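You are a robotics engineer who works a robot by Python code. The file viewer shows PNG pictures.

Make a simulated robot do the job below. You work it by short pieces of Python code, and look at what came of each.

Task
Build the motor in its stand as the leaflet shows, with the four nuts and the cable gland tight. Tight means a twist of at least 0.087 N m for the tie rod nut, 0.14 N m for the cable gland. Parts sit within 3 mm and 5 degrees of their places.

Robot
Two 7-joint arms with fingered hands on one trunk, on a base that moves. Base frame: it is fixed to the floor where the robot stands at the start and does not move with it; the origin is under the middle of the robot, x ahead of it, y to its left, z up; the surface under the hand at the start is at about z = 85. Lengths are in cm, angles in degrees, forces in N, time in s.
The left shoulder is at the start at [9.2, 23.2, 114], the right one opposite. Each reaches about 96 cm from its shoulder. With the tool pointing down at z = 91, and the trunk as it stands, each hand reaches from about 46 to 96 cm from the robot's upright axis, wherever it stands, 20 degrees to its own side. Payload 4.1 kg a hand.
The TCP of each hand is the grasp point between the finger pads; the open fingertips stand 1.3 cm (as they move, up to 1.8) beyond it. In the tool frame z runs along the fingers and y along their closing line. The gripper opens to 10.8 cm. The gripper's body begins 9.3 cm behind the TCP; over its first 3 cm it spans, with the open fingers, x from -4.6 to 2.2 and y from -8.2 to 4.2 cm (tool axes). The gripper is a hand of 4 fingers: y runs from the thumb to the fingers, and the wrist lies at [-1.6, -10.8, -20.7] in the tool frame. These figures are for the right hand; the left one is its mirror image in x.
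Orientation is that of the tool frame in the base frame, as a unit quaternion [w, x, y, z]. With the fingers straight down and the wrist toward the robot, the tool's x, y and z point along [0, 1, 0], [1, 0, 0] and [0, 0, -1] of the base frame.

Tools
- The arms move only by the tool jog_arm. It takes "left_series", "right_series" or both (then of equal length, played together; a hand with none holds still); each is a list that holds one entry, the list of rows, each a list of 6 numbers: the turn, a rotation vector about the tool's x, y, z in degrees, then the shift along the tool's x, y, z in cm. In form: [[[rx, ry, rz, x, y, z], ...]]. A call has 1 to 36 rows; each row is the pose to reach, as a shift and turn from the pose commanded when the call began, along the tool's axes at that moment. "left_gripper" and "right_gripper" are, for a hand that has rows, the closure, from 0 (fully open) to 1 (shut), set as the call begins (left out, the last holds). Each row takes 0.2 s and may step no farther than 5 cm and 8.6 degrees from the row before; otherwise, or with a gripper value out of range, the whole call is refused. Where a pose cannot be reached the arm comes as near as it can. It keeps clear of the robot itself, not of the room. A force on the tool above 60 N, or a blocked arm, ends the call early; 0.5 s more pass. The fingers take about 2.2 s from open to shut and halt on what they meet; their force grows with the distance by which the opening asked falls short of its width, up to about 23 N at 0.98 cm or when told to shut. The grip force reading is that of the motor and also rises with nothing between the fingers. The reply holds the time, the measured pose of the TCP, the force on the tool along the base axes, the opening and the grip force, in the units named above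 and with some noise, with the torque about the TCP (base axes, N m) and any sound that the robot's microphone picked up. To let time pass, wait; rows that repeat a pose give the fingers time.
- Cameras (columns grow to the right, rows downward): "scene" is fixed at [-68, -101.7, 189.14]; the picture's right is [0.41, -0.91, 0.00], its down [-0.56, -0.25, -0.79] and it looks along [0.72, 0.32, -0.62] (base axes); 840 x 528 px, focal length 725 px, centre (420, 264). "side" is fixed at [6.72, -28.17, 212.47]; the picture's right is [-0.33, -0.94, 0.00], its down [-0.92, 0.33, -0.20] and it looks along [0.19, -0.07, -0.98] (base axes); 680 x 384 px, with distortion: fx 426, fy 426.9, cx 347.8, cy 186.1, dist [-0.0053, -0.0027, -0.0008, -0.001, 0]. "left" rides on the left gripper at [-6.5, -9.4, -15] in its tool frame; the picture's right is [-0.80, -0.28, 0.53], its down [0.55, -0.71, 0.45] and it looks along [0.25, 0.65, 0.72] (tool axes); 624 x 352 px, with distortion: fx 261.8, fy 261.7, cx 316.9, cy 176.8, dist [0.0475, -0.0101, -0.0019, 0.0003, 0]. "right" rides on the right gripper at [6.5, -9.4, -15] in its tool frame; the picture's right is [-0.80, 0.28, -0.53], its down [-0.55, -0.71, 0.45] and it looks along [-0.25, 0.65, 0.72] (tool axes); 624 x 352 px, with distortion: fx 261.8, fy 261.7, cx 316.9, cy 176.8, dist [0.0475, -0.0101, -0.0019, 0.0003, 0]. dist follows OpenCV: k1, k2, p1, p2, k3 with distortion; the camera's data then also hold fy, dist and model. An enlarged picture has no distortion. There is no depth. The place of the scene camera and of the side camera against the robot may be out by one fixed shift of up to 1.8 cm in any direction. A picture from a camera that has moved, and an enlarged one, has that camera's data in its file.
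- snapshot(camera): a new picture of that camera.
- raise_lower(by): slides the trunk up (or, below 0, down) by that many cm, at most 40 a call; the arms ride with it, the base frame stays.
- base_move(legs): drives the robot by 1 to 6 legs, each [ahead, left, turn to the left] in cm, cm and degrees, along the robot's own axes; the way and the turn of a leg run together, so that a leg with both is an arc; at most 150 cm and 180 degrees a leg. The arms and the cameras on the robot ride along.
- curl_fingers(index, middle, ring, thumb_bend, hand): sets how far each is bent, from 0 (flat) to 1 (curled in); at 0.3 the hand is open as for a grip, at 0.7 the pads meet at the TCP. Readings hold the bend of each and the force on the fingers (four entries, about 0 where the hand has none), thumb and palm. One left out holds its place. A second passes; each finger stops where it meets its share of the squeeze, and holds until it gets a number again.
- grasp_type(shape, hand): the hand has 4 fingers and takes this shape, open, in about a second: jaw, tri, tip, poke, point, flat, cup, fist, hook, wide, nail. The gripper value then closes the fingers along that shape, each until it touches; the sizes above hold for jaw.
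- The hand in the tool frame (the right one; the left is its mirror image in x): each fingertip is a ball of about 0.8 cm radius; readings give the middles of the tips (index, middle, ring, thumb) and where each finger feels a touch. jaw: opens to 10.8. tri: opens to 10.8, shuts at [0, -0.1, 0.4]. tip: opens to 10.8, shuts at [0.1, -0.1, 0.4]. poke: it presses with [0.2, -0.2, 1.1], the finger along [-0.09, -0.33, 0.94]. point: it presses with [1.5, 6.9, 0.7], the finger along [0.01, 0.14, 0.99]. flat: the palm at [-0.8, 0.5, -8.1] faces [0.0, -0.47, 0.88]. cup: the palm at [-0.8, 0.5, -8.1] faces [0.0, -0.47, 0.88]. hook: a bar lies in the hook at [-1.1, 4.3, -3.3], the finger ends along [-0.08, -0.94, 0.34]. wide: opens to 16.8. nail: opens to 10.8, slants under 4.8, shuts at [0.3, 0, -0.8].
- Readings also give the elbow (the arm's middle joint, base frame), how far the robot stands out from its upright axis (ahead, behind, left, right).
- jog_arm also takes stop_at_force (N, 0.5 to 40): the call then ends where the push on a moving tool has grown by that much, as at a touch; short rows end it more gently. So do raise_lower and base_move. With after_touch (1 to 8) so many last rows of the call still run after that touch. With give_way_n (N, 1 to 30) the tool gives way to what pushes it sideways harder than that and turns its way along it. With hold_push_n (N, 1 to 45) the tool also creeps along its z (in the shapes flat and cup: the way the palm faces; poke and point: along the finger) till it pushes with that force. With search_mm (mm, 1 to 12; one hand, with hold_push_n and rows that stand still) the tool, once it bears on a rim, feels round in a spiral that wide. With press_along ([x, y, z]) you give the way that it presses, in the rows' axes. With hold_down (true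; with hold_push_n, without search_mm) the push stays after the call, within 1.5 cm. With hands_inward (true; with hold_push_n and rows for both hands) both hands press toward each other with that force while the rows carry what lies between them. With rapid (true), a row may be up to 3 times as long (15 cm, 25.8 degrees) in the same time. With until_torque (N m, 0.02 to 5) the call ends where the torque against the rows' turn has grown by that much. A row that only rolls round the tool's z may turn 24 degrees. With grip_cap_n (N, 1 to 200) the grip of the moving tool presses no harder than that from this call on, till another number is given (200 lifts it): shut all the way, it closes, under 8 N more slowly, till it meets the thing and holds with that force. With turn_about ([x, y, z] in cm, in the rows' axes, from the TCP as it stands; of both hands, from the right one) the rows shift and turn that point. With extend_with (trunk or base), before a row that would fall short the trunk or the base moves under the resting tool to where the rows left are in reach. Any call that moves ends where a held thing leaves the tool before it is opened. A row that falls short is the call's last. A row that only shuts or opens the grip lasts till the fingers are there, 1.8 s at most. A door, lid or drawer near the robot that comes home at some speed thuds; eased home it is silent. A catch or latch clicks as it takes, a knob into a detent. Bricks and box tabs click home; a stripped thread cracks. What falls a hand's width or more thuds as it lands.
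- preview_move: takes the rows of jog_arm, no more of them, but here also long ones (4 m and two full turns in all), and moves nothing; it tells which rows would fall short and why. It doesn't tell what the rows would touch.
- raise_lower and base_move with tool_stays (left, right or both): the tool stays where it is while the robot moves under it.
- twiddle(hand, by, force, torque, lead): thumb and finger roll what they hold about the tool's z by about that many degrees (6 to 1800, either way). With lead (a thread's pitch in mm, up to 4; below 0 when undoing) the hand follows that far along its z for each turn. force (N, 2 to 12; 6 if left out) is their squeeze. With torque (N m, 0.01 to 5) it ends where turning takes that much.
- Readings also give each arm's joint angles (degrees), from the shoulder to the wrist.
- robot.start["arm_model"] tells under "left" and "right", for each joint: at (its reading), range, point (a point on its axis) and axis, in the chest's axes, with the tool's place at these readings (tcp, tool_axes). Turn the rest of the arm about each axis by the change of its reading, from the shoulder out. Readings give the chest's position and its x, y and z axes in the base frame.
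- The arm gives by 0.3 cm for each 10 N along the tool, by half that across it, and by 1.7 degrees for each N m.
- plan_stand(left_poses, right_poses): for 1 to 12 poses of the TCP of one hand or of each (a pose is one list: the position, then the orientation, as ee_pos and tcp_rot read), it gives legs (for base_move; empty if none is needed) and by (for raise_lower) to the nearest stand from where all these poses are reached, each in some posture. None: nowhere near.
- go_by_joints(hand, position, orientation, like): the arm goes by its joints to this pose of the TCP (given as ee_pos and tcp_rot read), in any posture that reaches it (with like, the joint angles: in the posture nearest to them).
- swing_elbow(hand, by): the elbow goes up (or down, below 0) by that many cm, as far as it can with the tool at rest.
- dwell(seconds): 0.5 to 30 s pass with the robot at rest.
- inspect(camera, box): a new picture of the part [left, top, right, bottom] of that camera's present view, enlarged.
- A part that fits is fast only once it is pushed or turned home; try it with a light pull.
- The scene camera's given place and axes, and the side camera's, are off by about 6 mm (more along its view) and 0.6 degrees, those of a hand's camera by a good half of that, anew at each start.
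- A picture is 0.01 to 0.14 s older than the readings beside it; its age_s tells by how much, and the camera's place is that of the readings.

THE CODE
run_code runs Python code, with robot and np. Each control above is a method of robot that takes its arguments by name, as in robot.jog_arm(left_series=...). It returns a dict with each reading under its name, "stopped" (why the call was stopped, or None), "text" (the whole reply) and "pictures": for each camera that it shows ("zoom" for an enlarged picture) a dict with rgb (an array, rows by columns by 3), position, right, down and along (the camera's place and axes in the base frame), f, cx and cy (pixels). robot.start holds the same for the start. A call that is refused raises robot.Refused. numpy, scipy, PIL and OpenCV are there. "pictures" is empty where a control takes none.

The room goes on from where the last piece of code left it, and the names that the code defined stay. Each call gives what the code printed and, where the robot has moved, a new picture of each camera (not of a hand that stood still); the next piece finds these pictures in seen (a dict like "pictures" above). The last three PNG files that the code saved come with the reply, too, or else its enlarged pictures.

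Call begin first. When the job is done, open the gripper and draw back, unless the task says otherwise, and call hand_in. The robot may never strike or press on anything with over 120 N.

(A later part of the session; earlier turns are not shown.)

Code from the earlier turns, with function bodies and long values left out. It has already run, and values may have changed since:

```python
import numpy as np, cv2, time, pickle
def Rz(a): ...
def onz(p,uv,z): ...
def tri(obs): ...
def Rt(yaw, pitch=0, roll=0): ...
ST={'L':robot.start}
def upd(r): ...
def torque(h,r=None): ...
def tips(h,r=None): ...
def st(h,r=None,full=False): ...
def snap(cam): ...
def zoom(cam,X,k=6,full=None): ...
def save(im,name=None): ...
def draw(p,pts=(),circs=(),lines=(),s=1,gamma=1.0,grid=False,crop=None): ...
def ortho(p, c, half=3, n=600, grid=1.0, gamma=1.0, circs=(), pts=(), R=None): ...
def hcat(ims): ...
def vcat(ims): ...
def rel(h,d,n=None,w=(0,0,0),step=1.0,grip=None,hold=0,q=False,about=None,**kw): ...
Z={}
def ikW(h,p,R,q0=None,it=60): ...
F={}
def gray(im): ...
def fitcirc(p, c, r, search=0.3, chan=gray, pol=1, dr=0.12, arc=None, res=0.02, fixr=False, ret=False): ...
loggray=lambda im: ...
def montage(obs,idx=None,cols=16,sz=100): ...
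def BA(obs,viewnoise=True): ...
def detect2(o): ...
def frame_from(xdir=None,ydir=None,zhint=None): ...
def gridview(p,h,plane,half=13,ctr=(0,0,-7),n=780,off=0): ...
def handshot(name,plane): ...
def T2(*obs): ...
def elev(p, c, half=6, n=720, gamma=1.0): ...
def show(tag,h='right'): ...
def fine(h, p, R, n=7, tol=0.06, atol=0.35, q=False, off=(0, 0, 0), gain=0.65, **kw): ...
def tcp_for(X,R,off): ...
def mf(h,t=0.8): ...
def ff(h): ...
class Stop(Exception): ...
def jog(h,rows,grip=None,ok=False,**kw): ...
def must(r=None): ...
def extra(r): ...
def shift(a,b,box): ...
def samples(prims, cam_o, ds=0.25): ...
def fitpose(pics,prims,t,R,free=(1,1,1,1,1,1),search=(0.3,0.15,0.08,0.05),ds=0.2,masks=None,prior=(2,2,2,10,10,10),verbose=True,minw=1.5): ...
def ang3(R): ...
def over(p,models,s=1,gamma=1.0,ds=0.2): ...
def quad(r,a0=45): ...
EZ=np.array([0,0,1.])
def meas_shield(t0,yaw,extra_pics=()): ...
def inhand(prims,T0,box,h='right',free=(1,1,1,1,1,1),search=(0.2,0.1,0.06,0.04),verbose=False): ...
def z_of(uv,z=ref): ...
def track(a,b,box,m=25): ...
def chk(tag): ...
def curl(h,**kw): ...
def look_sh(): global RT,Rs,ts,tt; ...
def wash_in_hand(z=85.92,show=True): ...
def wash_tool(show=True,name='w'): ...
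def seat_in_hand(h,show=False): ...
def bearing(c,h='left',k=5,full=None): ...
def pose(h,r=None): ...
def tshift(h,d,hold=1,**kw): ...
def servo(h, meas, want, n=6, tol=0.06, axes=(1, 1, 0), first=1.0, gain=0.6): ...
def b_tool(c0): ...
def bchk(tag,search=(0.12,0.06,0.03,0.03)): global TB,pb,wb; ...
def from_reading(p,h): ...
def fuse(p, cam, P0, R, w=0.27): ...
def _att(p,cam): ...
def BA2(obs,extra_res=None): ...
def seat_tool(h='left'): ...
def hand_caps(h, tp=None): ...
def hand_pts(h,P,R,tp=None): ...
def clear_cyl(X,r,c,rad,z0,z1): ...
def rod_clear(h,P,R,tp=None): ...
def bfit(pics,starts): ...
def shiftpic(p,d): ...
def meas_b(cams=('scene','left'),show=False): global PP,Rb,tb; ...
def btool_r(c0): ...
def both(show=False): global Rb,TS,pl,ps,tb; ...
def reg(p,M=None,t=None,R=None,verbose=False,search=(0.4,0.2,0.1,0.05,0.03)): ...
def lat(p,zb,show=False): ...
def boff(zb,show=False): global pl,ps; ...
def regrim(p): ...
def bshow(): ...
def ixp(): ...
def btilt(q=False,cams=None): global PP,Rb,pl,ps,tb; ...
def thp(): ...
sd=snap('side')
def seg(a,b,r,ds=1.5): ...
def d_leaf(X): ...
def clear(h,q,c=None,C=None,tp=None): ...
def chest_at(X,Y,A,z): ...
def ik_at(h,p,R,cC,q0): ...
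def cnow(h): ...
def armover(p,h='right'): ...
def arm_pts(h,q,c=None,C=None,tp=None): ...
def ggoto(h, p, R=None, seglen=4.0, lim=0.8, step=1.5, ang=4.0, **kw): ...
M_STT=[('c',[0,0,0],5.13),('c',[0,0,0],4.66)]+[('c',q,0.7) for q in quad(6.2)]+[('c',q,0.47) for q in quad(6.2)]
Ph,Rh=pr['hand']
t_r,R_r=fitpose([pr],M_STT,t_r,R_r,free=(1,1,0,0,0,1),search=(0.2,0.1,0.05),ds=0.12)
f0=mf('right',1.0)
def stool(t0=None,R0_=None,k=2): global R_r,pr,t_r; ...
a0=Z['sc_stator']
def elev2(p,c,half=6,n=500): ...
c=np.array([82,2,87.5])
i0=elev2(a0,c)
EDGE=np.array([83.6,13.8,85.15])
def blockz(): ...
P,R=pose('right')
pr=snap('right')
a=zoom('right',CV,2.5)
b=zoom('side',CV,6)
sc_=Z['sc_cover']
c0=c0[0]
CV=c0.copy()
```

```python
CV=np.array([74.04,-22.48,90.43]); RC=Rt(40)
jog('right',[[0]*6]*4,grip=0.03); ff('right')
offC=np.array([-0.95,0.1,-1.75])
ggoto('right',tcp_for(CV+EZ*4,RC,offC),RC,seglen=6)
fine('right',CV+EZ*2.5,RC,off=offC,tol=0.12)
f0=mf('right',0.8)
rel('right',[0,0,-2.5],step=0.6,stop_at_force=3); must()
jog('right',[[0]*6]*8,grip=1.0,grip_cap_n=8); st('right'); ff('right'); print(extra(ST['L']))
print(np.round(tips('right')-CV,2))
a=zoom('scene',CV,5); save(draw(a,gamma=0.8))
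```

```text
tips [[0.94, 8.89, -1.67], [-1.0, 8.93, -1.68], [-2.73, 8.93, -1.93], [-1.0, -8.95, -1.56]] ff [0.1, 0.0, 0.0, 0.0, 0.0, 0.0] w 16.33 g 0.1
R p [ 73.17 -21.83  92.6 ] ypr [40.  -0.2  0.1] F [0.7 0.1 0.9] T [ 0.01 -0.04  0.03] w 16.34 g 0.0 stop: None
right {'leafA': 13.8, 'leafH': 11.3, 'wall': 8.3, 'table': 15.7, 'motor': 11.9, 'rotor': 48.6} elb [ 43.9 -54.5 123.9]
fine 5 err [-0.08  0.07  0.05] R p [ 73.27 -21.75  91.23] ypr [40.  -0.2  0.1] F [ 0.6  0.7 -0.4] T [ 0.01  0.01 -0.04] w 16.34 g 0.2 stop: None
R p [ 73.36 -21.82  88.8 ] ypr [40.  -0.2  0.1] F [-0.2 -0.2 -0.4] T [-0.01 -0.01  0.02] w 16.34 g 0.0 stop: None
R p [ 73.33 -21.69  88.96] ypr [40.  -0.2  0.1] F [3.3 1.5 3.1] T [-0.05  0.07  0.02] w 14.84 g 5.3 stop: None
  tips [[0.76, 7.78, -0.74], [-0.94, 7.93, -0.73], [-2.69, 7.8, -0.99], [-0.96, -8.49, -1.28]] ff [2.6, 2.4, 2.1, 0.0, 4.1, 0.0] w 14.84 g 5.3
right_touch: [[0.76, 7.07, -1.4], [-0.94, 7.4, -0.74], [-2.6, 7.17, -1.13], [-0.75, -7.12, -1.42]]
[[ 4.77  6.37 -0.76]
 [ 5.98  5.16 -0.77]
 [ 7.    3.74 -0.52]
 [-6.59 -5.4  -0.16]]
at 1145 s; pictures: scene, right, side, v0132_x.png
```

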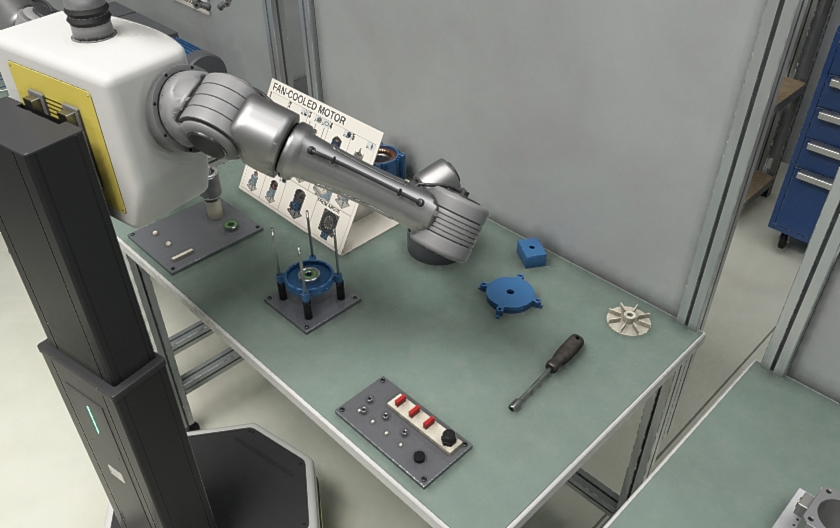

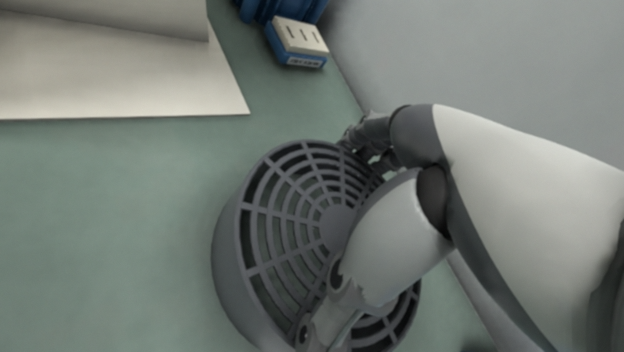

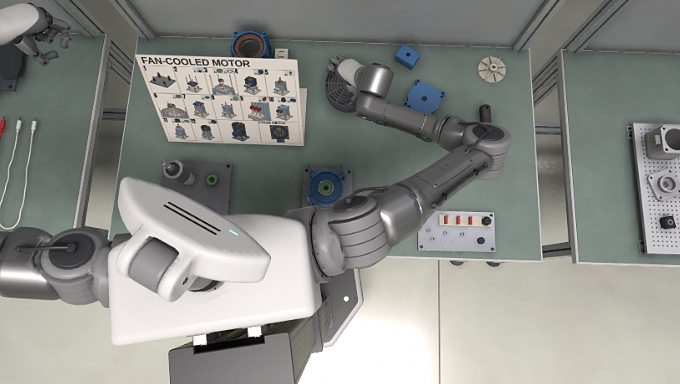

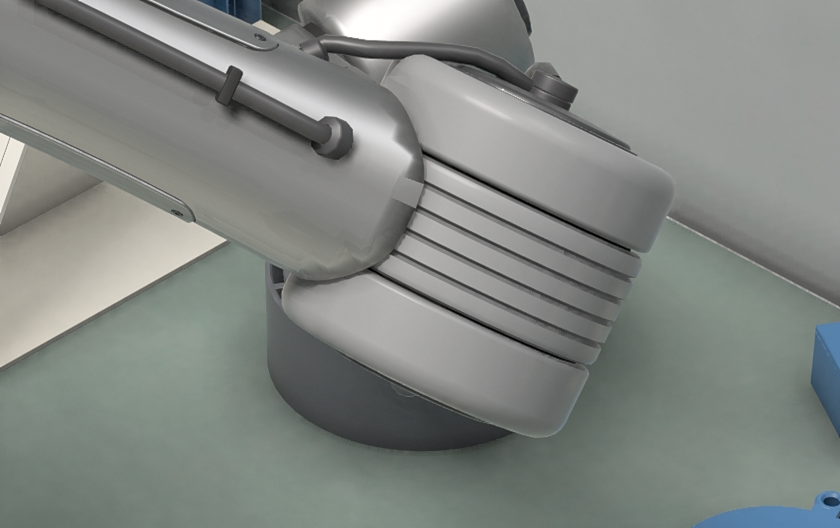

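```python
sdd=Z['sc_drv']; print(onz(sd,(490,176),86),onz(sd,(484,105),86.5))
rel('right',[0,0,0.08],hold=1,q=True); print(mf('right',0.5)-f0)
P,R=pose('right')
for tgt in ([66,-28],[58,-35],[52,-44],[46.5,-52.5]):
    d=np.r_[np.array(tgt)-CV[:2],0]
    ggoto('right',P+d,R,seglen=6,step=1.0,ok=False); ff('right')
    if ST['L']['right_grip_force']<2: break
```

```text
[ 47.174 -66.558  86.   ] [ 70.029 -65.456  86.5  ]
[2.788 1.499 4.06 ]
R p [ 65.46 -27.16  88.96] ypr [40.  -0.4  0.1] F [2.4 1.1 5.7] T [-0.23  0.19  0.01] w 14.71 g 4.8 stop: None
right {'leafA': 19.6, 'leafH': 13.7, 'wall': 17.0, 'table': 11.9, 'motor': 8.9, 'rotor': 51.8} elb [ 37.  -58.5 123.8]
  tips [[0.94, 7.76, -0.69], [-0.99, 7.85, -0.67], [-2.77, 7.64, -0.94], [-0.96, -8.49, -1.28]] ff [2.1, 1.6, 2.4, 0.1, 5.4, 0.0] w 14.71 g 4.8
R p [ 57.28 -34.36  88.85] ypr [40.2 -0.4 -0. ] F [3.3 2.1 6.4] T [-0.23  0.17  0.03] w 14.78 g 4.9 stop: None
right {'leafA': 28.5, 'leafH': 18.4, 'wall': 25.0, 'table': 12.1, 'motor': 12.9, 'rotor': 53.7} elb [ 29.2 -62.3 128. ]
  tips [[0.94, 7.76, -0.69], [-0.99, 7.85, -0.67], [-2.7, 7.69, -0.87], [-0.96, -8.49, -1.28]] ff [1.8, 2.0, 2.7, 0.0, 5.7, 0.1] w 14.78 g 4.9
R p [ 51.2  -43.16  88.83] ypr [40.1 -0.4  0.3] F [2.5 3.8 8.2] T [-0.25  0.19  0.05] w 14.77 g 5.1 stop: None
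right {'leafA': 38.9, 'leafH': 27.1, 'wall': 31.1, 'table': 12.0, 'motor': 21.4, 'rotor': 54.2} elb [ 22.7 -63.6 133.5]
  tips [[0.94, 7.76, -0.69], [-0.99, 7.85, -0.67], [-2.64, 7.75, -0.75], [-0.96, -8.49, -1.28]] ff [1.9, 2.2, 3.2, 0.0, 6.6, 0.1] w 14.77 g 5.1
R p [ 45.98 -51.64  88.86] ypr [40.1 -0.3 -0. ] F [3.7 4.4 8.5] T [-0.32  0.27 -0.02] w 14.81 g 5.5 stop: None
right {'leafA': 48.5, 'leafH': 36.1, 'wall': 36.5, 'table': 11.9, 'motor': 29.1, 'rotor': 54.5} elb [ 17.8 -63.9 136.2]
  tips [[0.73, 7.81, -0.72], [-1.0, 7.89, -0.69], [-2.64, 7.68, -0.88], [-0.96, -8.49, -1.28]] ff [3.2, 2.8, 2.8, 0.1, 7.7, 0.0] w 14.81 g 5.5
at 1159 s; pictures: scene, right, side
```

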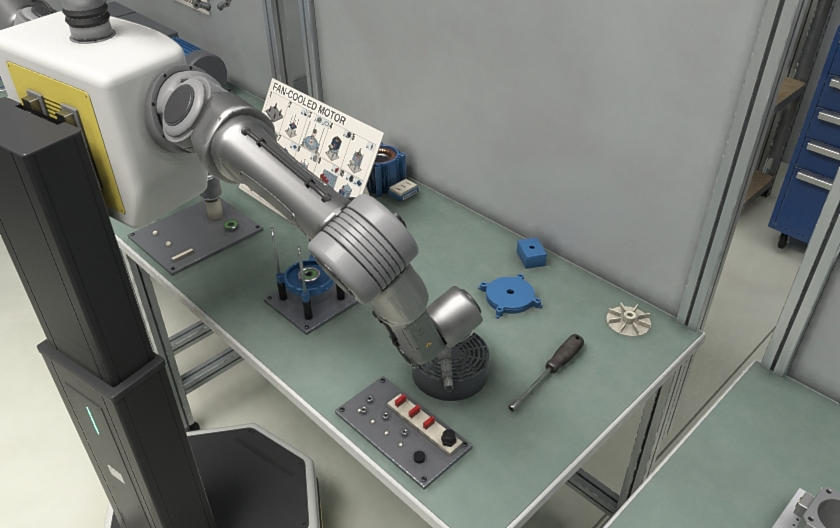

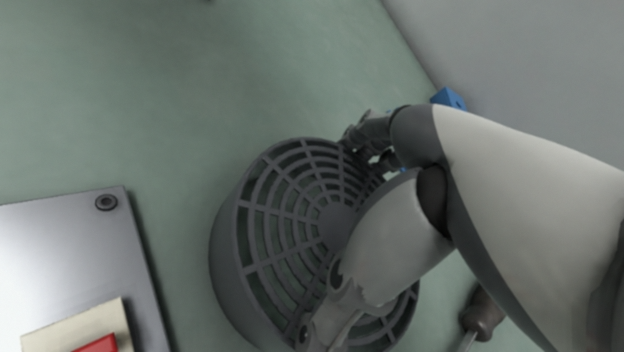

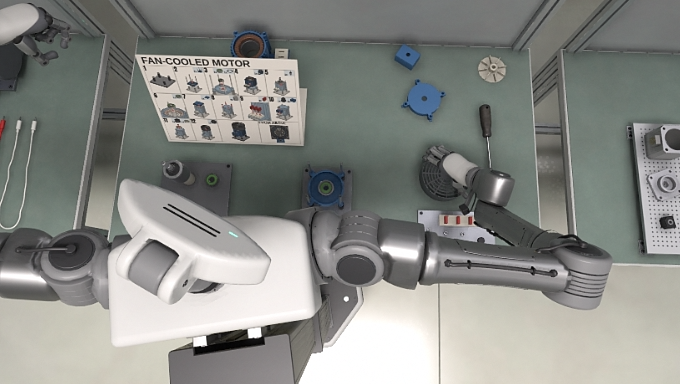

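```python
jog('right',[[0]*6]*5,grip=0.0,grip_cap_n=200)
rel('right',[0,0,8],step=1.5)
F['cover']=np.array([46.5,-52.5,90.43])
ggoto('right',[66,-34,106],Rt(55),seglen=8)
upd(robot.grasp_type(shape='jaw',hand='right'))
for g in (0.45,0.55,0.65): jog('right',[[0]*6]*4,grip=g); ff('right')
p1,p2,p3=Z['r_st1'],Z['sd_stator2'],Z['sc_stator2']; C_=np.array([83.72,8.2,93.95])
ims=[]
for z,r_ in ((-0.9,3.45),(-2.1,2.85)):
    for p in (p1,p2,p3):
        ims.append(ortho(p,C_+[0,0,z],5.5,440,grid=0,gamma=0.7,circs=[(C_,r_)]))
save(vcat([hcat(ims[:3]),hcat(ims[3:])]))
```

```text
R p [ 45.47 -51.92  96.49] ypr [39.7  0.5 -0.1] F [-0.5 -0.5  0.1] T [-0.01 -0.03  0.  ] w 16.58 g 0.0 stop: None
R p [ 66.05 -34.23 106.21] ypr [54.7  0.1  0.3] F [-0.   1.2 -0.2] T [ 0.02 -0.02  0.  ] w 16.57 g 0.1 stop: None
right {'leafA': 29.8, 'leafH': 15.8, 'wall': 16.6, 'table': 29.2, 'motor': 26.9, 'rotor': 53.2} elb [ 36.1 -61.5 140.9]
  tips [[0.84, 3.81, 0.4], [-1.03, 3.66, 0.33], [-2.77, 3.81, -0.05], [-0.41, -3.76, 0.34]] ff [0.1, 0.0, 0.0, 0.1, 0.0, 0.0] w 5.86 g 0.1
  tips [[0.87, 3.32, 0.41], [-1.02, 3.2, 0.42], [-2.8, 3.31, 0.08], [-0.35, -3.19, 0.36]] ff [0.0, 0.0, 0.1, 0.1, 0.0, 0.1] w 4.87 g 0.0
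  tips [[0.95, 2.62, 0.37], [-0.93, 2.67, 0.46], [-2.69, 2.67, 0.02], [-0.18, -2.66, 0.29]] ff [0.0, 0.0, 0.0, 0.0, 0.0, 0.0] w 3.84 g 0.1
at 1177 s; pictures: scene, right, side, v0133_x.png
```

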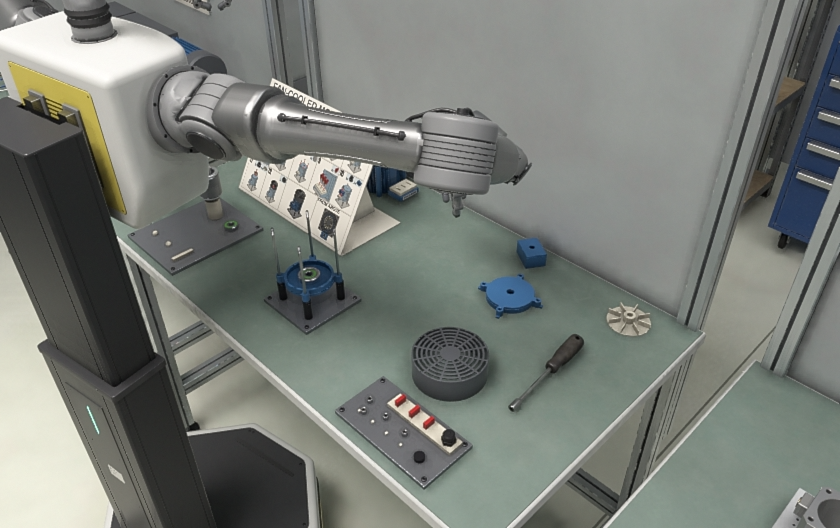

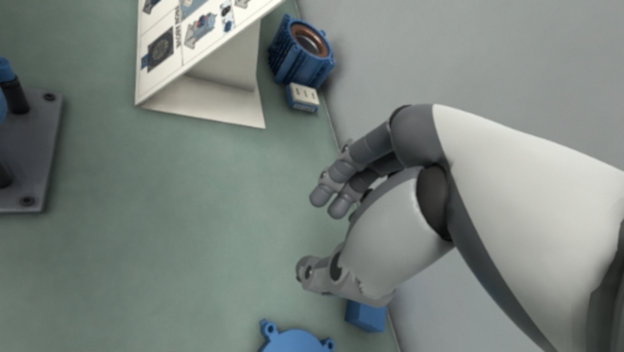

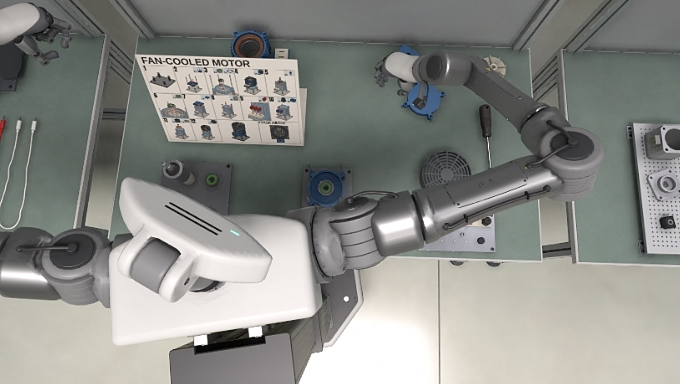

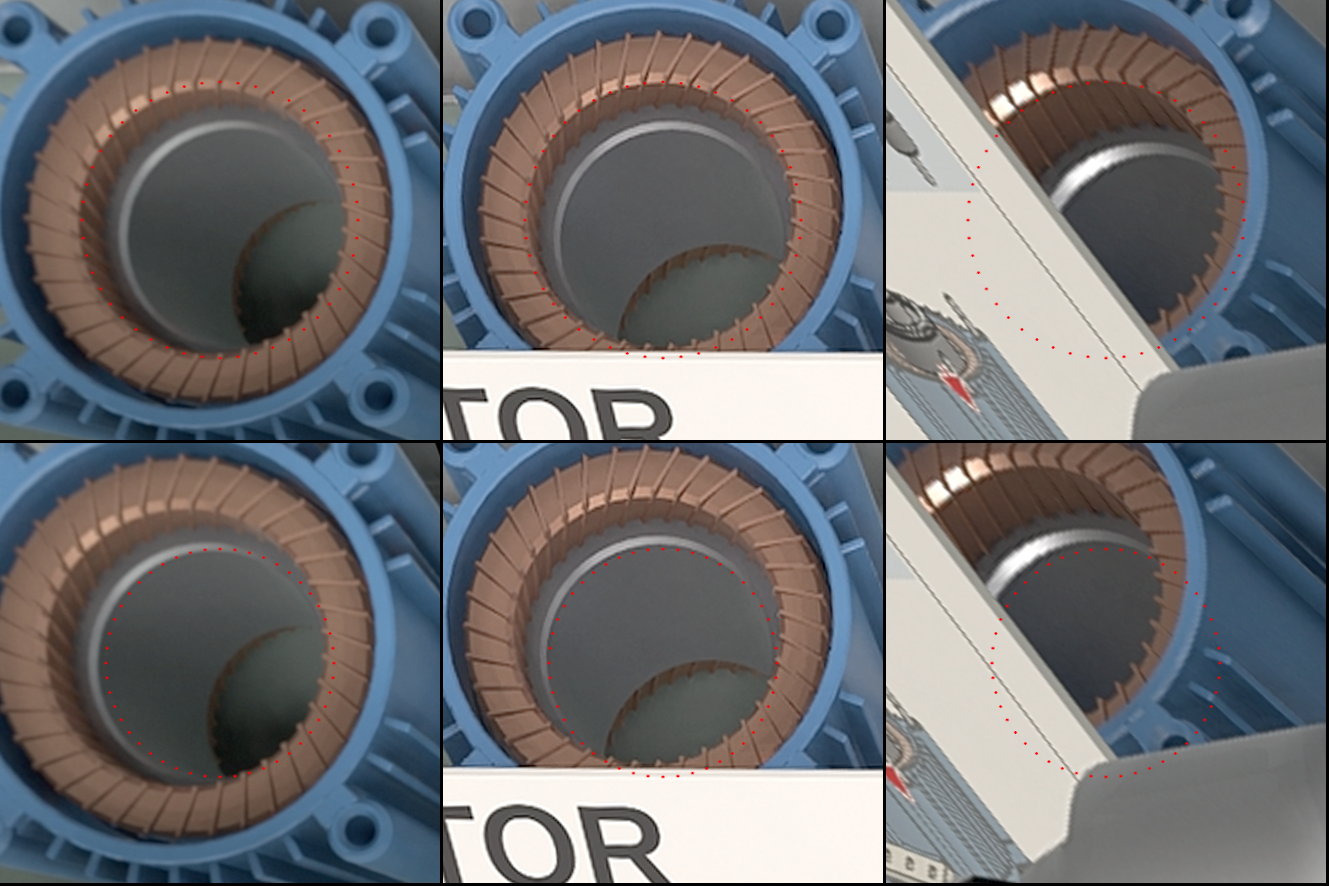

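```python
upd(robot.grasp_type(shape='tri',hand='right')); jog('right',[[0]*6]*5,grip=0.47); ff('right')
print('block top',tri([(Z['sc_stator'],(457,289)),(Z['sd_stator2'],(517,158))]))
C_=np.array([83.65,8.2,93.95]); tp=np.array(ST['L']['right_fingertips'])
offW=np.array([-0.05,0,0.35])
for R in (Rt(87,10,0),Rt(85,10,0),Rt(85,10,3),Rt(85,10,-3)):
    G=C_+[0,-4.12,-3.15]; q,e,m,P=ikW('right',tcp_for(G,R,offW),R,[60,26,-63,59,94,-52,-50]); print(np.round(q),round(e,2),np.round(P[3]),clear('right',q))
    print(np.round(tcp_for(G,R,offW)+tp@R.T-C_,2))
```

```text
tips [[0.98, 3.6, 0.29], [-1.01, 3.64, 0.41], [-2.61, -0.77, -5.95], [-0.44, -3.61, 0.29]] ff [0.0, 0.0, 0.0, 0.0, 0.0, 0.1] w 5.79 g 0.1
block top (array([85.017, -0.985, 89.866]), array([0.361, 0.361]))
[ 55.  28. -57.  61.  99. -48. -55.] 0.0 [ 58. -29. 120.] {'leafA': 2.8, 'leafH': 6.9, 'wall': 1.2, 'table': 12.4, 'motor': 12.5, 'rotor': 42.6}
[[-0.84 -0.54 -2.47]
 [ 1.15 -0.58 -2.58]
 [ 2.46 -6.1   2.92]
 [ 0.2  -7.7  -3.72]]
[ 54.  28. -58.  63.  97. -45. -52.] 0.0 [ 58. -30. 120.] {'leafA': 2.5, 'leafH': 6.6, 'wall': 1.6, 'table': 12.4, 'motor': 12.7, 'rotor': 42.1}
[[-0.72 -0.51 -2.47]
 [ 1.27 -0.62 -2.58]
 [ 2.39 -6.19  2.92]
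 [ 0.08 -7.71 -3.72]]
[ 55.  26. -56.  59. 100. -50. -54.] 0.0 [ 58. -28. 120.] {'leafA': 3.2, 'leafH': 7.1, 'wall': 0.6, 'table': 12.3, 'motor': 12.3, 'rotor': 43.3}
[[-0.71 -0.52 -2.41]
 [ 1.27 -0.61 -2.63]
 [ 2.72 -6.19  2.78]
 [ 0.08 -7.7  -3.74]]
[ 54.  30. -60.  68.  94. -41. -49.] 0.0 [ 57. -31. 120.] {'leafA': 1.6, 'leafH': 6.1, 'wall': 2.7, 'table': 12.5, 'motor': 13.1, 'rotor': 40.9}
[[-0.72 -0.5  -2.52]
 [ 1.27 -0.63 -2.53]
 [ 2.05 -6.18  3.04]
 [ 0.07 -7.71 -3.7 ]]
at 1180 s; pictures: scene, right, side
```

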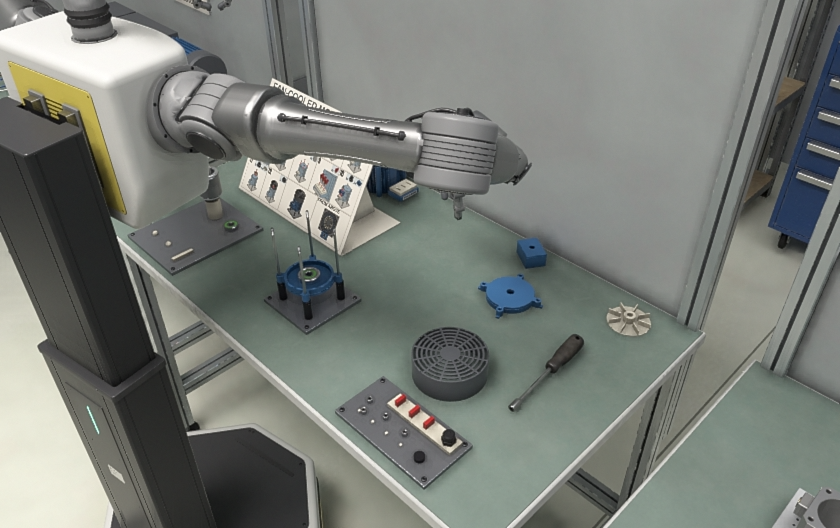

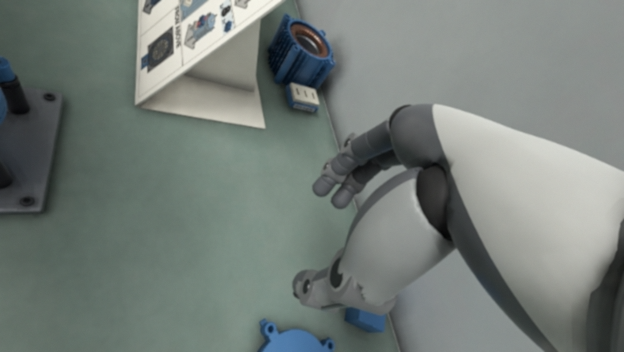

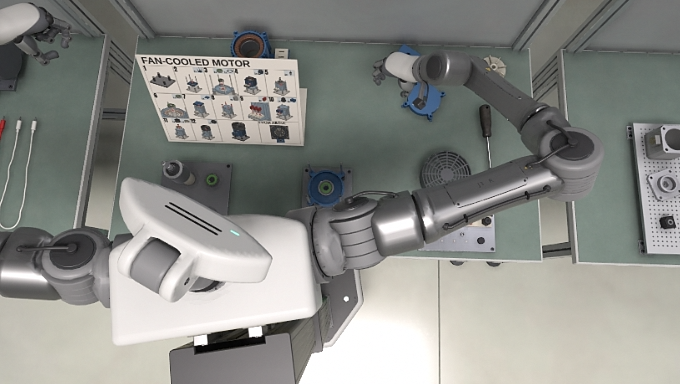

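```python
bt=tri([(Z['sc_stator'],(457,289)),(Z['sd_stator2'],(480,154))]); print(bt); zb=bt[0][2]
for uv in ((358,339),(422,373),(522,322)): print(np.round(onz(Z['sc_stator'],uv,zb)-C_,2))
RWp=Rt(85,4,0); jog('right',[[0]*6]*3,grip=0.53); ff('right')
G=C_+Rz(-5)@np.array([0,-4.12,0])+[0,0,-3.0]
ggoto('right',[79,-14,104],Rt(80,4),seglen=6)
ggoto('right',tcp_for(G+EZ*6.5,RWp,offW),RWp,seglen=4)
t_r=C_.copy(); R_r=Rz(-0.4); pr=zoom('right',C_,2); Ph,Rh=pr['hand']; t_r,R_r=fitpose([pr],M_STT,t_r,R_r,free=(1,1,0,0,0,1),search=(0.3,0.2,0.1,0.05),ds=0.12); print(Rh.T@(t_r-Ph))
save(over(pr,[(M_STT,t_r,R_r)],s=1.5,gamma=0.8))
```

```text
(array([86.627,  1.203, 88.021]), array([0.017, 0.017]))
[-2.83 -6.88 -5.93]
[ -2.78 -10.81  -5.93]
[  3.07 -10.96  -5.93]
  tips [[0.91, 3.26, 0.41], [-1.05, 3.27, 0.36], [-2.7, -0.63, -6.01], [-0.31, -3.35, 0.27]] ff [0.0, 0.0, 0.1, 0.0, 0.0, 0.0] w 5.04 g 0.2
R p [ 79.02 -13.99 104.08] ypr [80.2  4.1 -0.5] F [-0.6  0.4 -0.1] T [ 0.01  0.   -0.01] w 5.1 g 0.0 stop: None
right {'leafA': 13.2, 'leafH': 6.6, 'wall': 5.5, 'table': 26.5, 'motor': 25.0, 'rotor': 53.0} elb [ 53.2 -48.4 128.1]
predicted tight 5 5 {'leafA': 9.1, 'leafH': 3.8, 'wall': 0.3, 'table': 20.0, 'motor': 16.4, 'rotor': 44.2}
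right {'leafA': 8.3, 'leafH': 3.2, 'wall': 1.2, 'table': 21.6, 'motor': 18.7, 'rotor': 45.6} elb [ 58.6 -34.8 124.3]
Traceback (most recent call last):
  File "code163", line 6, in <module>
    ggoto('right',tcp_for(G+EZ*6.5,RWp,offW),RWp,seglen=4)
    ~~~~~^^^^^^^^^^^^^^^^^^^^^^^^^^^^^^^^^^^^^^^^^^^^^^^^^
Stop: tight
at 1192 s; pictures: scene, right, side
```

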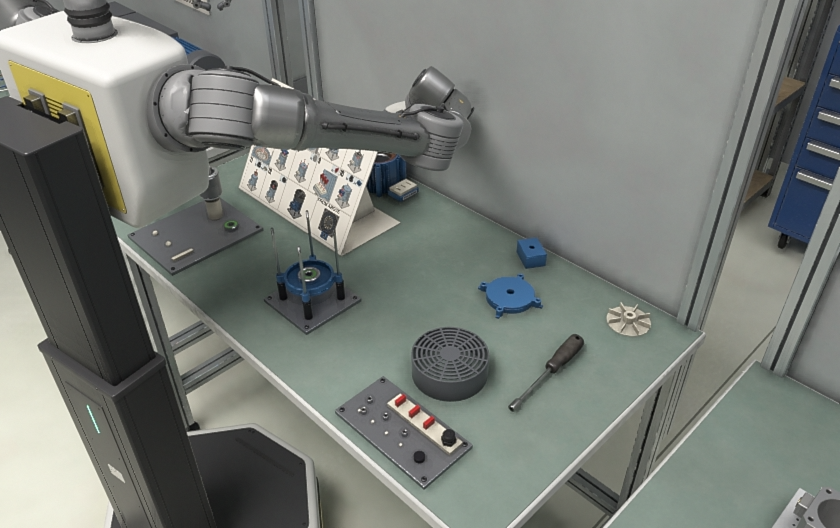

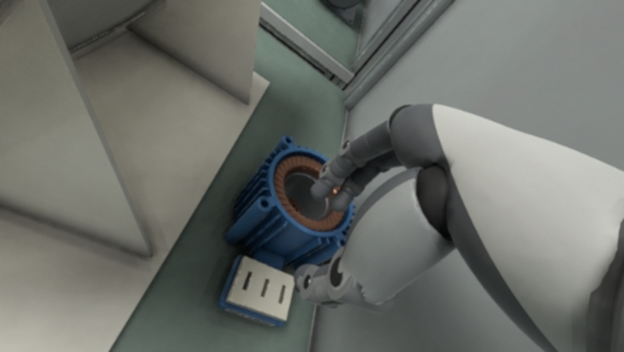

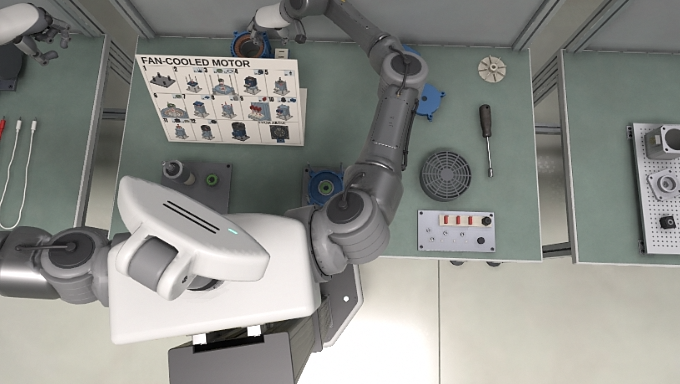

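```python
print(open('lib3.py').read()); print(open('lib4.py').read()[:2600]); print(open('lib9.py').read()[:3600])
a=snap('scene'); b=snap('side'); c=snap('right'); d=snap('left')
save('a.png',vcat([hcat([a['rgb'],b['rgb']]),hcat([c['rgb'],d['rgb']])])) if True else None
print(ST['L']['text'])
```

```text
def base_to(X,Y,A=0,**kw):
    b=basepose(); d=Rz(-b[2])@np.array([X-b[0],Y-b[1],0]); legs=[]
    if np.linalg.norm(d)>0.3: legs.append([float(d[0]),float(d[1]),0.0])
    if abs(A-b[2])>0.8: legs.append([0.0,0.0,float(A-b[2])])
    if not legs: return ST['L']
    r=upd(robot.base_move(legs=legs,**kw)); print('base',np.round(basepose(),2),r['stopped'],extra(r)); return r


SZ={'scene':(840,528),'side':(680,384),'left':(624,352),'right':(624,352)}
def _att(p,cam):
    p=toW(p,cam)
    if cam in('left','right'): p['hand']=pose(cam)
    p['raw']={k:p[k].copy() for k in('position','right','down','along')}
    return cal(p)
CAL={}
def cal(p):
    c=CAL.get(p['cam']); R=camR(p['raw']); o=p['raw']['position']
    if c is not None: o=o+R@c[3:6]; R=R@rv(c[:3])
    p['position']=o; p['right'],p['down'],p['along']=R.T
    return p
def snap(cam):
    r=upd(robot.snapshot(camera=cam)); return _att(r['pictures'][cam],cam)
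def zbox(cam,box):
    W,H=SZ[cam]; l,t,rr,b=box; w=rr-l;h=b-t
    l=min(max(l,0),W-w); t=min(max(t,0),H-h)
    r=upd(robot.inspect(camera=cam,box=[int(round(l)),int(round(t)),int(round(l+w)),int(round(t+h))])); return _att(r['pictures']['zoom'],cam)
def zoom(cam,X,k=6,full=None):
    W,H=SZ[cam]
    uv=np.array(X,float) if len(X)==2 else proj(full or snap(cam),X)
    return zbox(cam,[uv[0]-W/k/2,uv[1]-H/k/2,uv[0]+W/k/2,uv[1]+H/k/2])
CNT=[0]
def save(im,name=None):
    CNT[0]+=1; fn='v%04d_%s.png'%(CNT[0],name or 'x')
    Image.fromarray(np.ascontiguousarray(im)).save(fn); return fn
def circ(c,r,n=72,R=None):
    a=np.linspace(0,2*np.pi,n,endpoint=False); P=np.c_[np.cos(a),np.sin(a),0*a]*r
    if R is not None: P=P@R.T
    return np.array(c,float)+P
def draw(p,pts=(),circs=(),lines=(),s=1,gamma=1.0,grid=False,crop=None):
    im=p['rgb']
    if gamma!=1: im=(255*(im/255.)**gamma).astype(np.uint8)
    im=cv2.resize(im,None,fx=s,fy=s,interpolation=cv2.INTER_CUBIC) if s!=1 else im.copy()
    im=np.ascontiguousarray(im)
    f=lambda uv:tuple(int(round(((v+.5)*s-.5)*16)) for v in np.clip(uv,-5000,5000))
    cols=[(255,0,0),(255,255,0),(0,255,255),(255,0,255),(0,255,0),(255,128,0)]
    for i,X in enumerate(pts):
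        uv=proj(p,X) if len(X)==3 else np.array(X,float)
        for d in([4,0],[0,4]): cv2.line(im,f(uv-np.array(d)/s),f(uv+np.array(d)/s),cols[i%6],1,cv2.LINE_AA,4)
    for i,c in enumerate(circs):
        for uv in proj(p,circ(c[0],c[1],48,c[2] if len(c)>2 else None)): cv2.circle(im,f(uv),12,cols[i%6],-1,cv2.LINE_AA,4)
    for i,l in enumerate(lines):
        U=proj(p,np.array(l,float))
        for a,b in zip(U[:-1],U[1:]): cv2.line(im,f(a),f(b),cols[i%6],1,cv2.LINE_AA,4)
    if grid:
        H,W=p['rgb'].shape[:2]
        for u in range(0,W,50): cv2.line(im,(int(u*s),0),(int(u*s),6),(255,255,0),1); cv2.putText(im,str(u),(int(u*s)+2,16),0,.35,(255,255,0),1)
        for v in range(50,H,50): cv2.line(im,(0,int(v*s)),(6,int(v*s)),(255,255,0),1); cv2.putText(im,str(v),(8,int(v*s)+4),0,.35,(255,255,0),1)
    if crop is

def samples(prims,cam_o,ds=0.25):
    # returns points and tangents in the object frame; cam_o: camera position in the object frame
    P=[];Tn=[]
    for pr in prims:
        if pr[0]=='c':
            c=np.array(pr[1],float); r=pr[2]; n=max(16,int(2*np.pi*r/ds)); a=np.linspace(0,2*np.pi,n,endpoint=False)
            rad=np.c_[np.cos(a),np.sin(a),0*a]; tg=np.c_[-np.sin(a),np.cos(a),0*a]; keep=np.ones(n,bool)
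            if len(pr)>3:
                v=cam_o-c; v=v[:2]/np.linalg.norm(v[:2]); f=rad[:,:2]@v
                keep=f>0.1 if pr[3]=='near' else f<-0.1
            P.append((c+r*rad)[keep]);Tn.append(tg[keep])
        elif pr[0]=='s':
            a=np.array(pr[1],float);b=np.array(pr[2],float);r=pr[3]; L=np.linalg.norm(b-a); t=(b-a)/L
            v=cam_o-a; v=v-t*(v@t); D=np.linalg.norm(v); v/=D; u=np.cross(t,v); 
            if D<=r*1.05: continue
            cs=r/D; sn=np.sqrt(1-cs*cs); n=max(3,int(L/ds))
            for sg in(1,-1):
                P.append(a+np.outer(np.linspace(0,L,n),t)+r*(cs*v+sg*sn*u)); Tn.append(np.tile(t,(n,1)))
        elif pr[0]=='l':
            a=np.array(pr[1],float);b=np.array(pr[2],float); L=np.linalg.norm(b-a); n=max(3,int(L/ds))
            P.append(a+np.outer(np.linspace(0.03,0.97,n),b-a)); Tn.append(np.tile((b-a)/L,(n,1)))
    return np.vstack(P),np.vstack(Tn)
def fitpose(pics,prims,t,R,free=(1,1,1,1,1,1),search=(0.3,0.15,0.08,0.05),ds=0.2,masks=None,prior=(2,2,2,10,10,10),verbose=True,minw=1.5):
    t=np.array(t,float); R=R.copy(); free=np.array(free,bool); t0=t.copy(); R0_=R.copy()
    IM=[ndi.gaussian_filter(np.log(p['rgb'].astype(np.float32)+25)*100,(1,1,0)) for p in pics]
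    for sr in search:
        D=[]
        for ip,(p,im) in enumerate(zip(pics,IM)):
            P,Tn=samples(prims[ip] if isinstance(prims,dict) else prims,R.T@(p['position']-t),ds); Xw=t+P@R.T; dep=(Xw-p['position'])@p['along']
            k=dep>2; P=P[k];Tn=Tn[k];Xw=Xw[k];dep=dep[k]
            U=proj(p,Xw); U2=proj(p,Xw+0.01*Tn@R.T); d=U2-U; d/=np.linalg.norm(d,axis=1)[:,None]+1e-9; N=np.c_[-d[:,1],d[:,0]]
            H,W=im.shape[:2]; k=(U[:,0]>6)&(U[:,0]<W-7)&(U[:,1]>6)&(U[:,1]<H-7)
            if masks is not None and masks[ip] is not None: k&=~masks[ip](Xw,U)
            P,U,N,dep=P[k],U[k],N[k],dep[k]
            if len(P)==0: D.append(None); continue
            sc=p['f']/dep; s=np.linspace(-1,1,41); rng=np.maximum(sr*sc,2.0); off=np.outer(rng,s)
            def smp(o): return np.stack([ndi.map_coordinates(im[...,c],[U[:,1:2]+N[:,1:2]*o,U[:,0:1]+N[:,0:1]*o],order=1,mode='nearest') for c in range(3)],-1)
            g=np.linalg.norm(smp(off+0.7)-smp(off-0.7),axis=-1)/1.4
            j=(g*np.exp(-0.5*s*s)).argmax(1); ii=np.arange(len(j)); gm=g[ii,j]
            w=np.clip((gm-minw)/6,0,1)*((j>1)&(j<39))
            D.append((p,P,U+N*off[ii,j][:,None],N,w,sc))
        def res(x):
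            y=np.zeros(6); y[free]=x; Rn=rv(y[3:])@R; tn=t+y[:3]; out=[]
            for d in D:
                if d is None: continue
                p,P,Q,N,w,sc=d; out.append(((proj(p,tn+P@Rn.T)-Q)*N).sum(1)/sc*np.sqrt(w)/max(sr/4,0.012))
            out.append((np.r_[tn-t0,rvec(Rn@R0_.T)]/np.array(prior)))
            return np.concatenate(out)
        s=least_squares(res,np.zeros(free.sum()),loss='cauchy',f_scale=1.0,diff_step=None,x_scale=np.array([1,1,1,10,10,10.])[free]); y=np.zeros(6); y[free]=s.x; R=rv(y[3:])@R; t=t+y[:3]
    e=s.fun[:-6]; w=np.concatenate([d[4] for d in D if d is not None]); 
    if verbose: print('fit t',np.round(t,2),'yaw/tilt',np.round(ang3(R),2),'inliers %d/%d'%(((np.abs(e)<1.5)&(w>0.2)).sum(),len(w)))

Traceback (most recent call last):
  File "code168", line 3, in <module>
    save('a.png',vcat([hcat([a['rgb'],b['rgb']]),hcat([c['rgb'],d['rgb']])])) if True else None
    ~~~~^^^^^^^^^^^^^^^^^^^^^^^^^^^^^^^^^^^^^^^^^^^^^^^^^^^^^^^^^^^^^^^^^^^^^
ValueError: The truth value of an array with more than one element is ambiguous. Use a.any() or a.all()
at 1192 s; pictures: none, as the robot has not moved
```

```python
save(vcat([hcat([a['rgb'],b['rgb']]),hcat([c['rgb'],d['rgb']])]))
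print(ST['L']['text'])
```

```text
clock: 1191.8
left_ee_pos: [70.57, 14.0, 129.86]
left_tcp_rot: [0.001, 0.955, 0.296, 0.0]
left_wrist_force: [0.2, -0.3, -0.2]
left_torque: [-0.02, 0.02, -0.02]
left_gripper_width: 1.32
left_grip_force: 0.1
left_shape: nail
left_bend: [0.72, 0.93, 0.95, 0.3]
left_finger forces: [0.1, 0.0, 0.0, 0.0, 0.0, 0.1]
left_fingertips: [[-0.28, 1.4, -0.69], [0.95, -0.52, -5.08], [2.73, -0.85, -5.96], [-0.1, -1.5, -0.9]]
left_joint angles: [66.5, 93.8, -49.9, 124.2, 103.8, -57.2, 5.0]
left_elbow: [40.05, 47.26, 147.2]
right_ee_pos: [77.22, -29.0, 99.15]
right_tcp_rot: [0.01, 0.234, 0.972, 0.034]
right_wrist_force: [-0.5, 0.0, 1.0]
right_torque: [0.01, 0.01, -0.03]
right_gripper_width: 5.1
right_grip_force: 0.1
right_shape: tri
right_bend: [0.51, 0.51, 0.95, 0.5]
right_finger forces: [0.0, 0.0, 0.0, 0.0, 0.0, 0.1]
right_fingertips: [[0.91, 3.26, 0.41], [-1.05, 3.27, 0.36], [-2.7, -0.63, -6.01], [-0.31, -3.35, 0.27]]
right_joint angles: [58.6, 37.9, -64.7, 58.2, -70.1, 49.8, 118.4]
right_elbow: [42.28, -53.46, 124.28]
right joints allow a turn about the tool's z of: [30.0, -50.0]
trunk travel left (down, up): [-88.2, 5.8]
robot x, y, heading: [9.22, -7.46, -11.0]
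stands out: [76.1, 28.9, 67.2, 46.6]
chest position: [10.12, -6.86, 137.41]
chest axes: [[0.9819, -0.1891, -0.0044], [0.1891, 0.982, -0.0012], [0.0045, 0.0003, 1.0]]
at 1192 s; pictures: v0135_x.png
```

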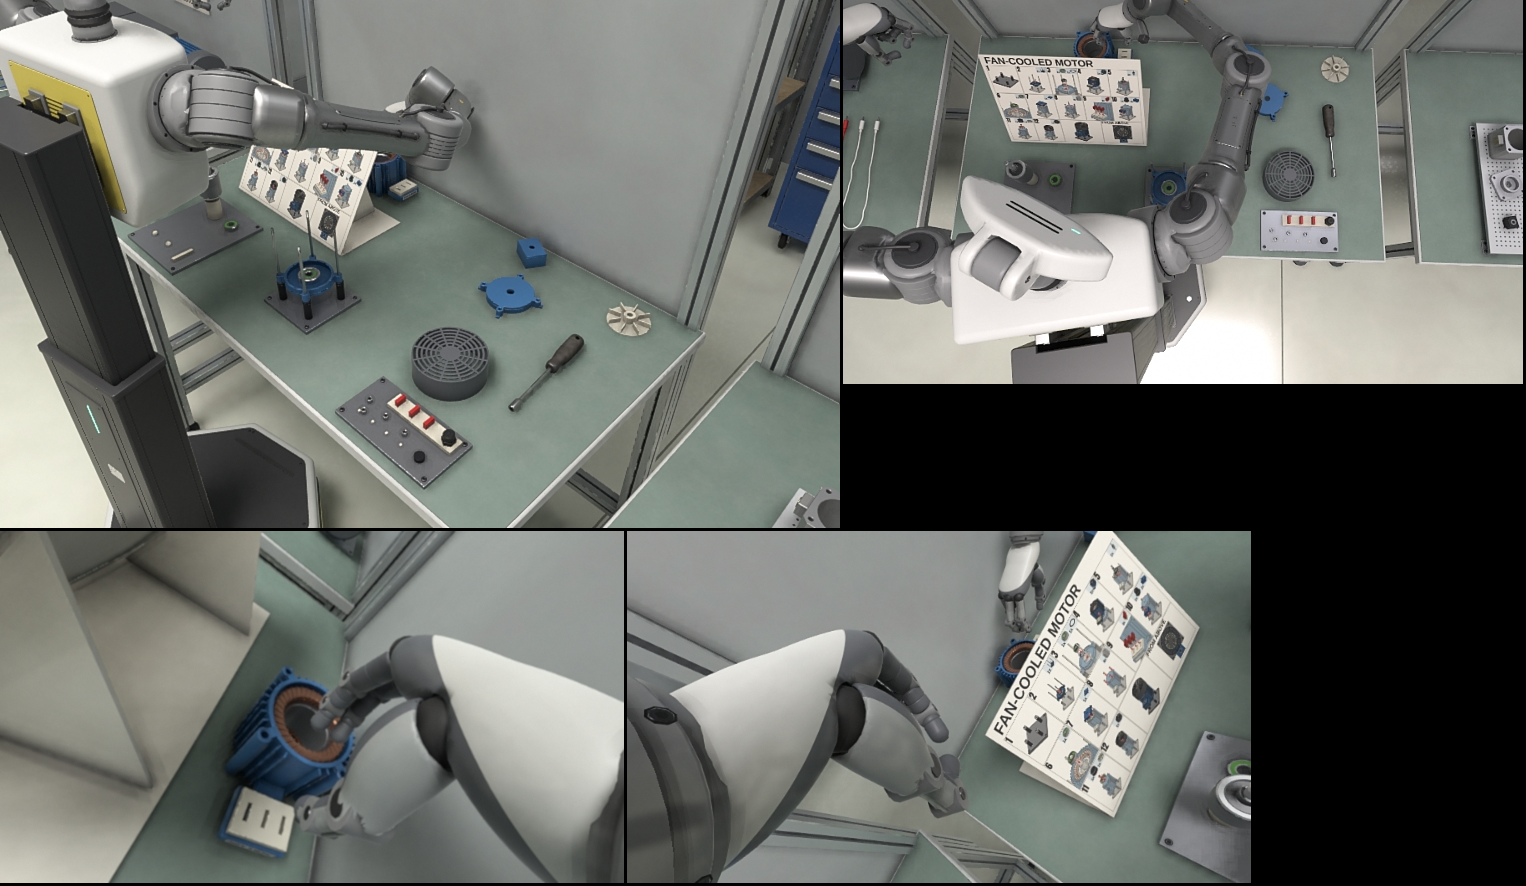

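```python
print(onz(c,(150,254),85.5),onz(c,(250,104),85.5),onz(c,(268,84),85.3),onz(c,(65,349),85.3))
save(draw(c,s=2,gamma=0.8,grid=True))
q0=ST['L']['right_joint angles']
for yaw in (70,75,80,85):
  for roll in (0,-3):
    R_=Rt(yaw,4,roll); G=C_+Rz(yaw-90)@np.array([0,-4.12,0])+np.array([0,0,-3.0])
    for dz in (6.5,0):
        P=tcp_for(G+dz*EZ,R_,offW); q,e,m,PP=ikW('right',P,R_,q0,it=8); camp=P+R_@np.array([6.5,-9.6,-15.4])
        print(yaw,roll,dz,np.round(q),round(e,2),clear('right',q),np.round(camp,1))
```

```text
[73.177 -0.63  85.5  ] [73.713 24.702 85.5  ] [74.548 32.198 85.3  ] [71.936 -8.065 85.3  ]
70 0 6.5 [ 61.  37. -70.  62. -79.  38. 141.] 0.0 {'leafA': 5.6, 'leafH': 0.5, 'wall': 3.2, 'table': 20.0, 'motor': 18.9, 'rotor': 41.4} [ 72.4  -3.5 112.5]
70 0 0 [ 56.  32. -69.  54. -77.  35. 132.] 0.0 {'leafA': 3.4, 'leafH': 2.8, 'wall': 3.7, 'table': 13.5, 'motor': 14.1, 'rotor': 40.6} [ 72.4  -3.5 106. ]
70 -3 6.5 [ 61.  38. -72.  65. -83.  35. 145.] 0.0 {'leafA': 4.7, 'leafH': -0.4, 'wall': 3.8, 'table': 20.1, 'motor': 19.7, 'rotor': 40.6} [ 71.7  -3.2 112.1]
70 -3 0 [ 56.  33. -71.  57. -81.  33. 136.] 0.0 {'leafA': 2.3, 'leafH': 2.3, 'wall': 4.1, 'table': 13.6, 'motor': 14.9, 'rotor': 39.8} [ 71.7  -3.2 105.6]
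75 0 6.5 [ 60.  35. -68.  59. -75.  42. 132.] 0.0 {'leafA': 6.8, 'leafH': 1.5, 'wall': 2.3, 'table': 20.0, 'motor': 17.9, 'rotor': 42.4} [ 73.5  -4.4 112.5]
75 0 0 [ 55.  30. -67.  50. -73.  40. 122.] 0.0 {'leafA': 5.0, 'leafH': 3.7, 'wall': 3.2, 'table': 13.5, 'motor': 13.2, 'rotor': 41.6} [ 73.5  -4.4 106. ]
75 -3 6.5 [ 60.  36. -69.  61. -78.  39. 134.] 0.0 {'leafA': 5.9, 'leafH': 0.6, 'wall': 3.0, 'table': 20.1, 'motor': 18.6, 'rotor': 41.6} [ 72.7  -4.2 112.1]
75 -3 0 [ 55.  31. -68.  53. -76.  37. 125.] 0.0 {'leafA': 3.8, 'leafH': 3.2, 'wall': 3.8, 'table': 13.6, 'motor': 13.8, 'rotor': 40.8} [ 72.7  -4.2 105.6]
80 0 6.5 [ 60.  34. -66.  55. -72.  46. 123.] 0.0 {'leafA': 8.0, 'leafH': 2.6, 'wall': 1.3, 'table': 20.0, 'motor': 17.1, 'rotor': 43.3} [ 74.6  -5.2 112.5]
80 0 0 [ 55.  28. -65.  45. -70.  45. 113.] 0.0 {'leafA': 6.5, 'leafH': 4.7, 'wall': 2.3, 'table': 13.5, 'motor': 12.5, 'rotor': 42.5} [ 74.6  -5.2 106. ]
80 -3 6.5 [ 60.  35. -67.  58. -75.  43. 125.] 0.0 {'leafA': 7.1, 'leafH': 1.7, 'wall': 2.0, 'table': 20.1, 'motor': 17.6, 'rotor': 42.6} [ 73.8  -5.1 112.1]
80 -3 0 [ 55.  29. -66.  49. -73.  41. 115.] 0.0 {'leafA': 5.3, 'leafH': 4.2, 'wall': 3.0, 'table': 13.6, 'motor': 12.9, 'rotor': 41.8} [ 73.8  -5.1 105.6]
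85 0 6.5 [ 60.  32. -65.  50. -69.  51. 115.] 0.0 {'leafA': 9.1, 'leafH': 3.8, 'wall': 0.3, 'table': 20.0, 'motor': 16.4, 'rotor': 44.2} [ 75.8  -6.  112.5]
85 0 0 [ 56.  26. -64.  40. -67.  49. 105.] 0.0 {'leafA': 7.0, 'leafH': 5.7, 'wall': 1.3, 'table': 13.3, 'motor': 12.0, 'rotor': 43.5} [ 75.8  -6.  106. ]
85 -3 6.5 [ 59.  33. -65.  54. -71.  48. 116.] 0.0 {'leafA': 8.2, 'leafH': 2.9, 'wall': 1.1, 'table': 20.1, 'motor': 16.8, 'rotor': 43.5} [ 75.   -5.9 112.1]
85 -3 0 [ 55.  27. -64.  44. -69.  46. 107.] 0.0 {'leafA': 6.8, 'leafH': 5.2, 'wall': 2.0, 'table': 13.5, 'motor': 12.3, 'rotor': 42.7} [ 75.   -5.9 105.6]
at 1192 s; pictures: v0136_x.png
```

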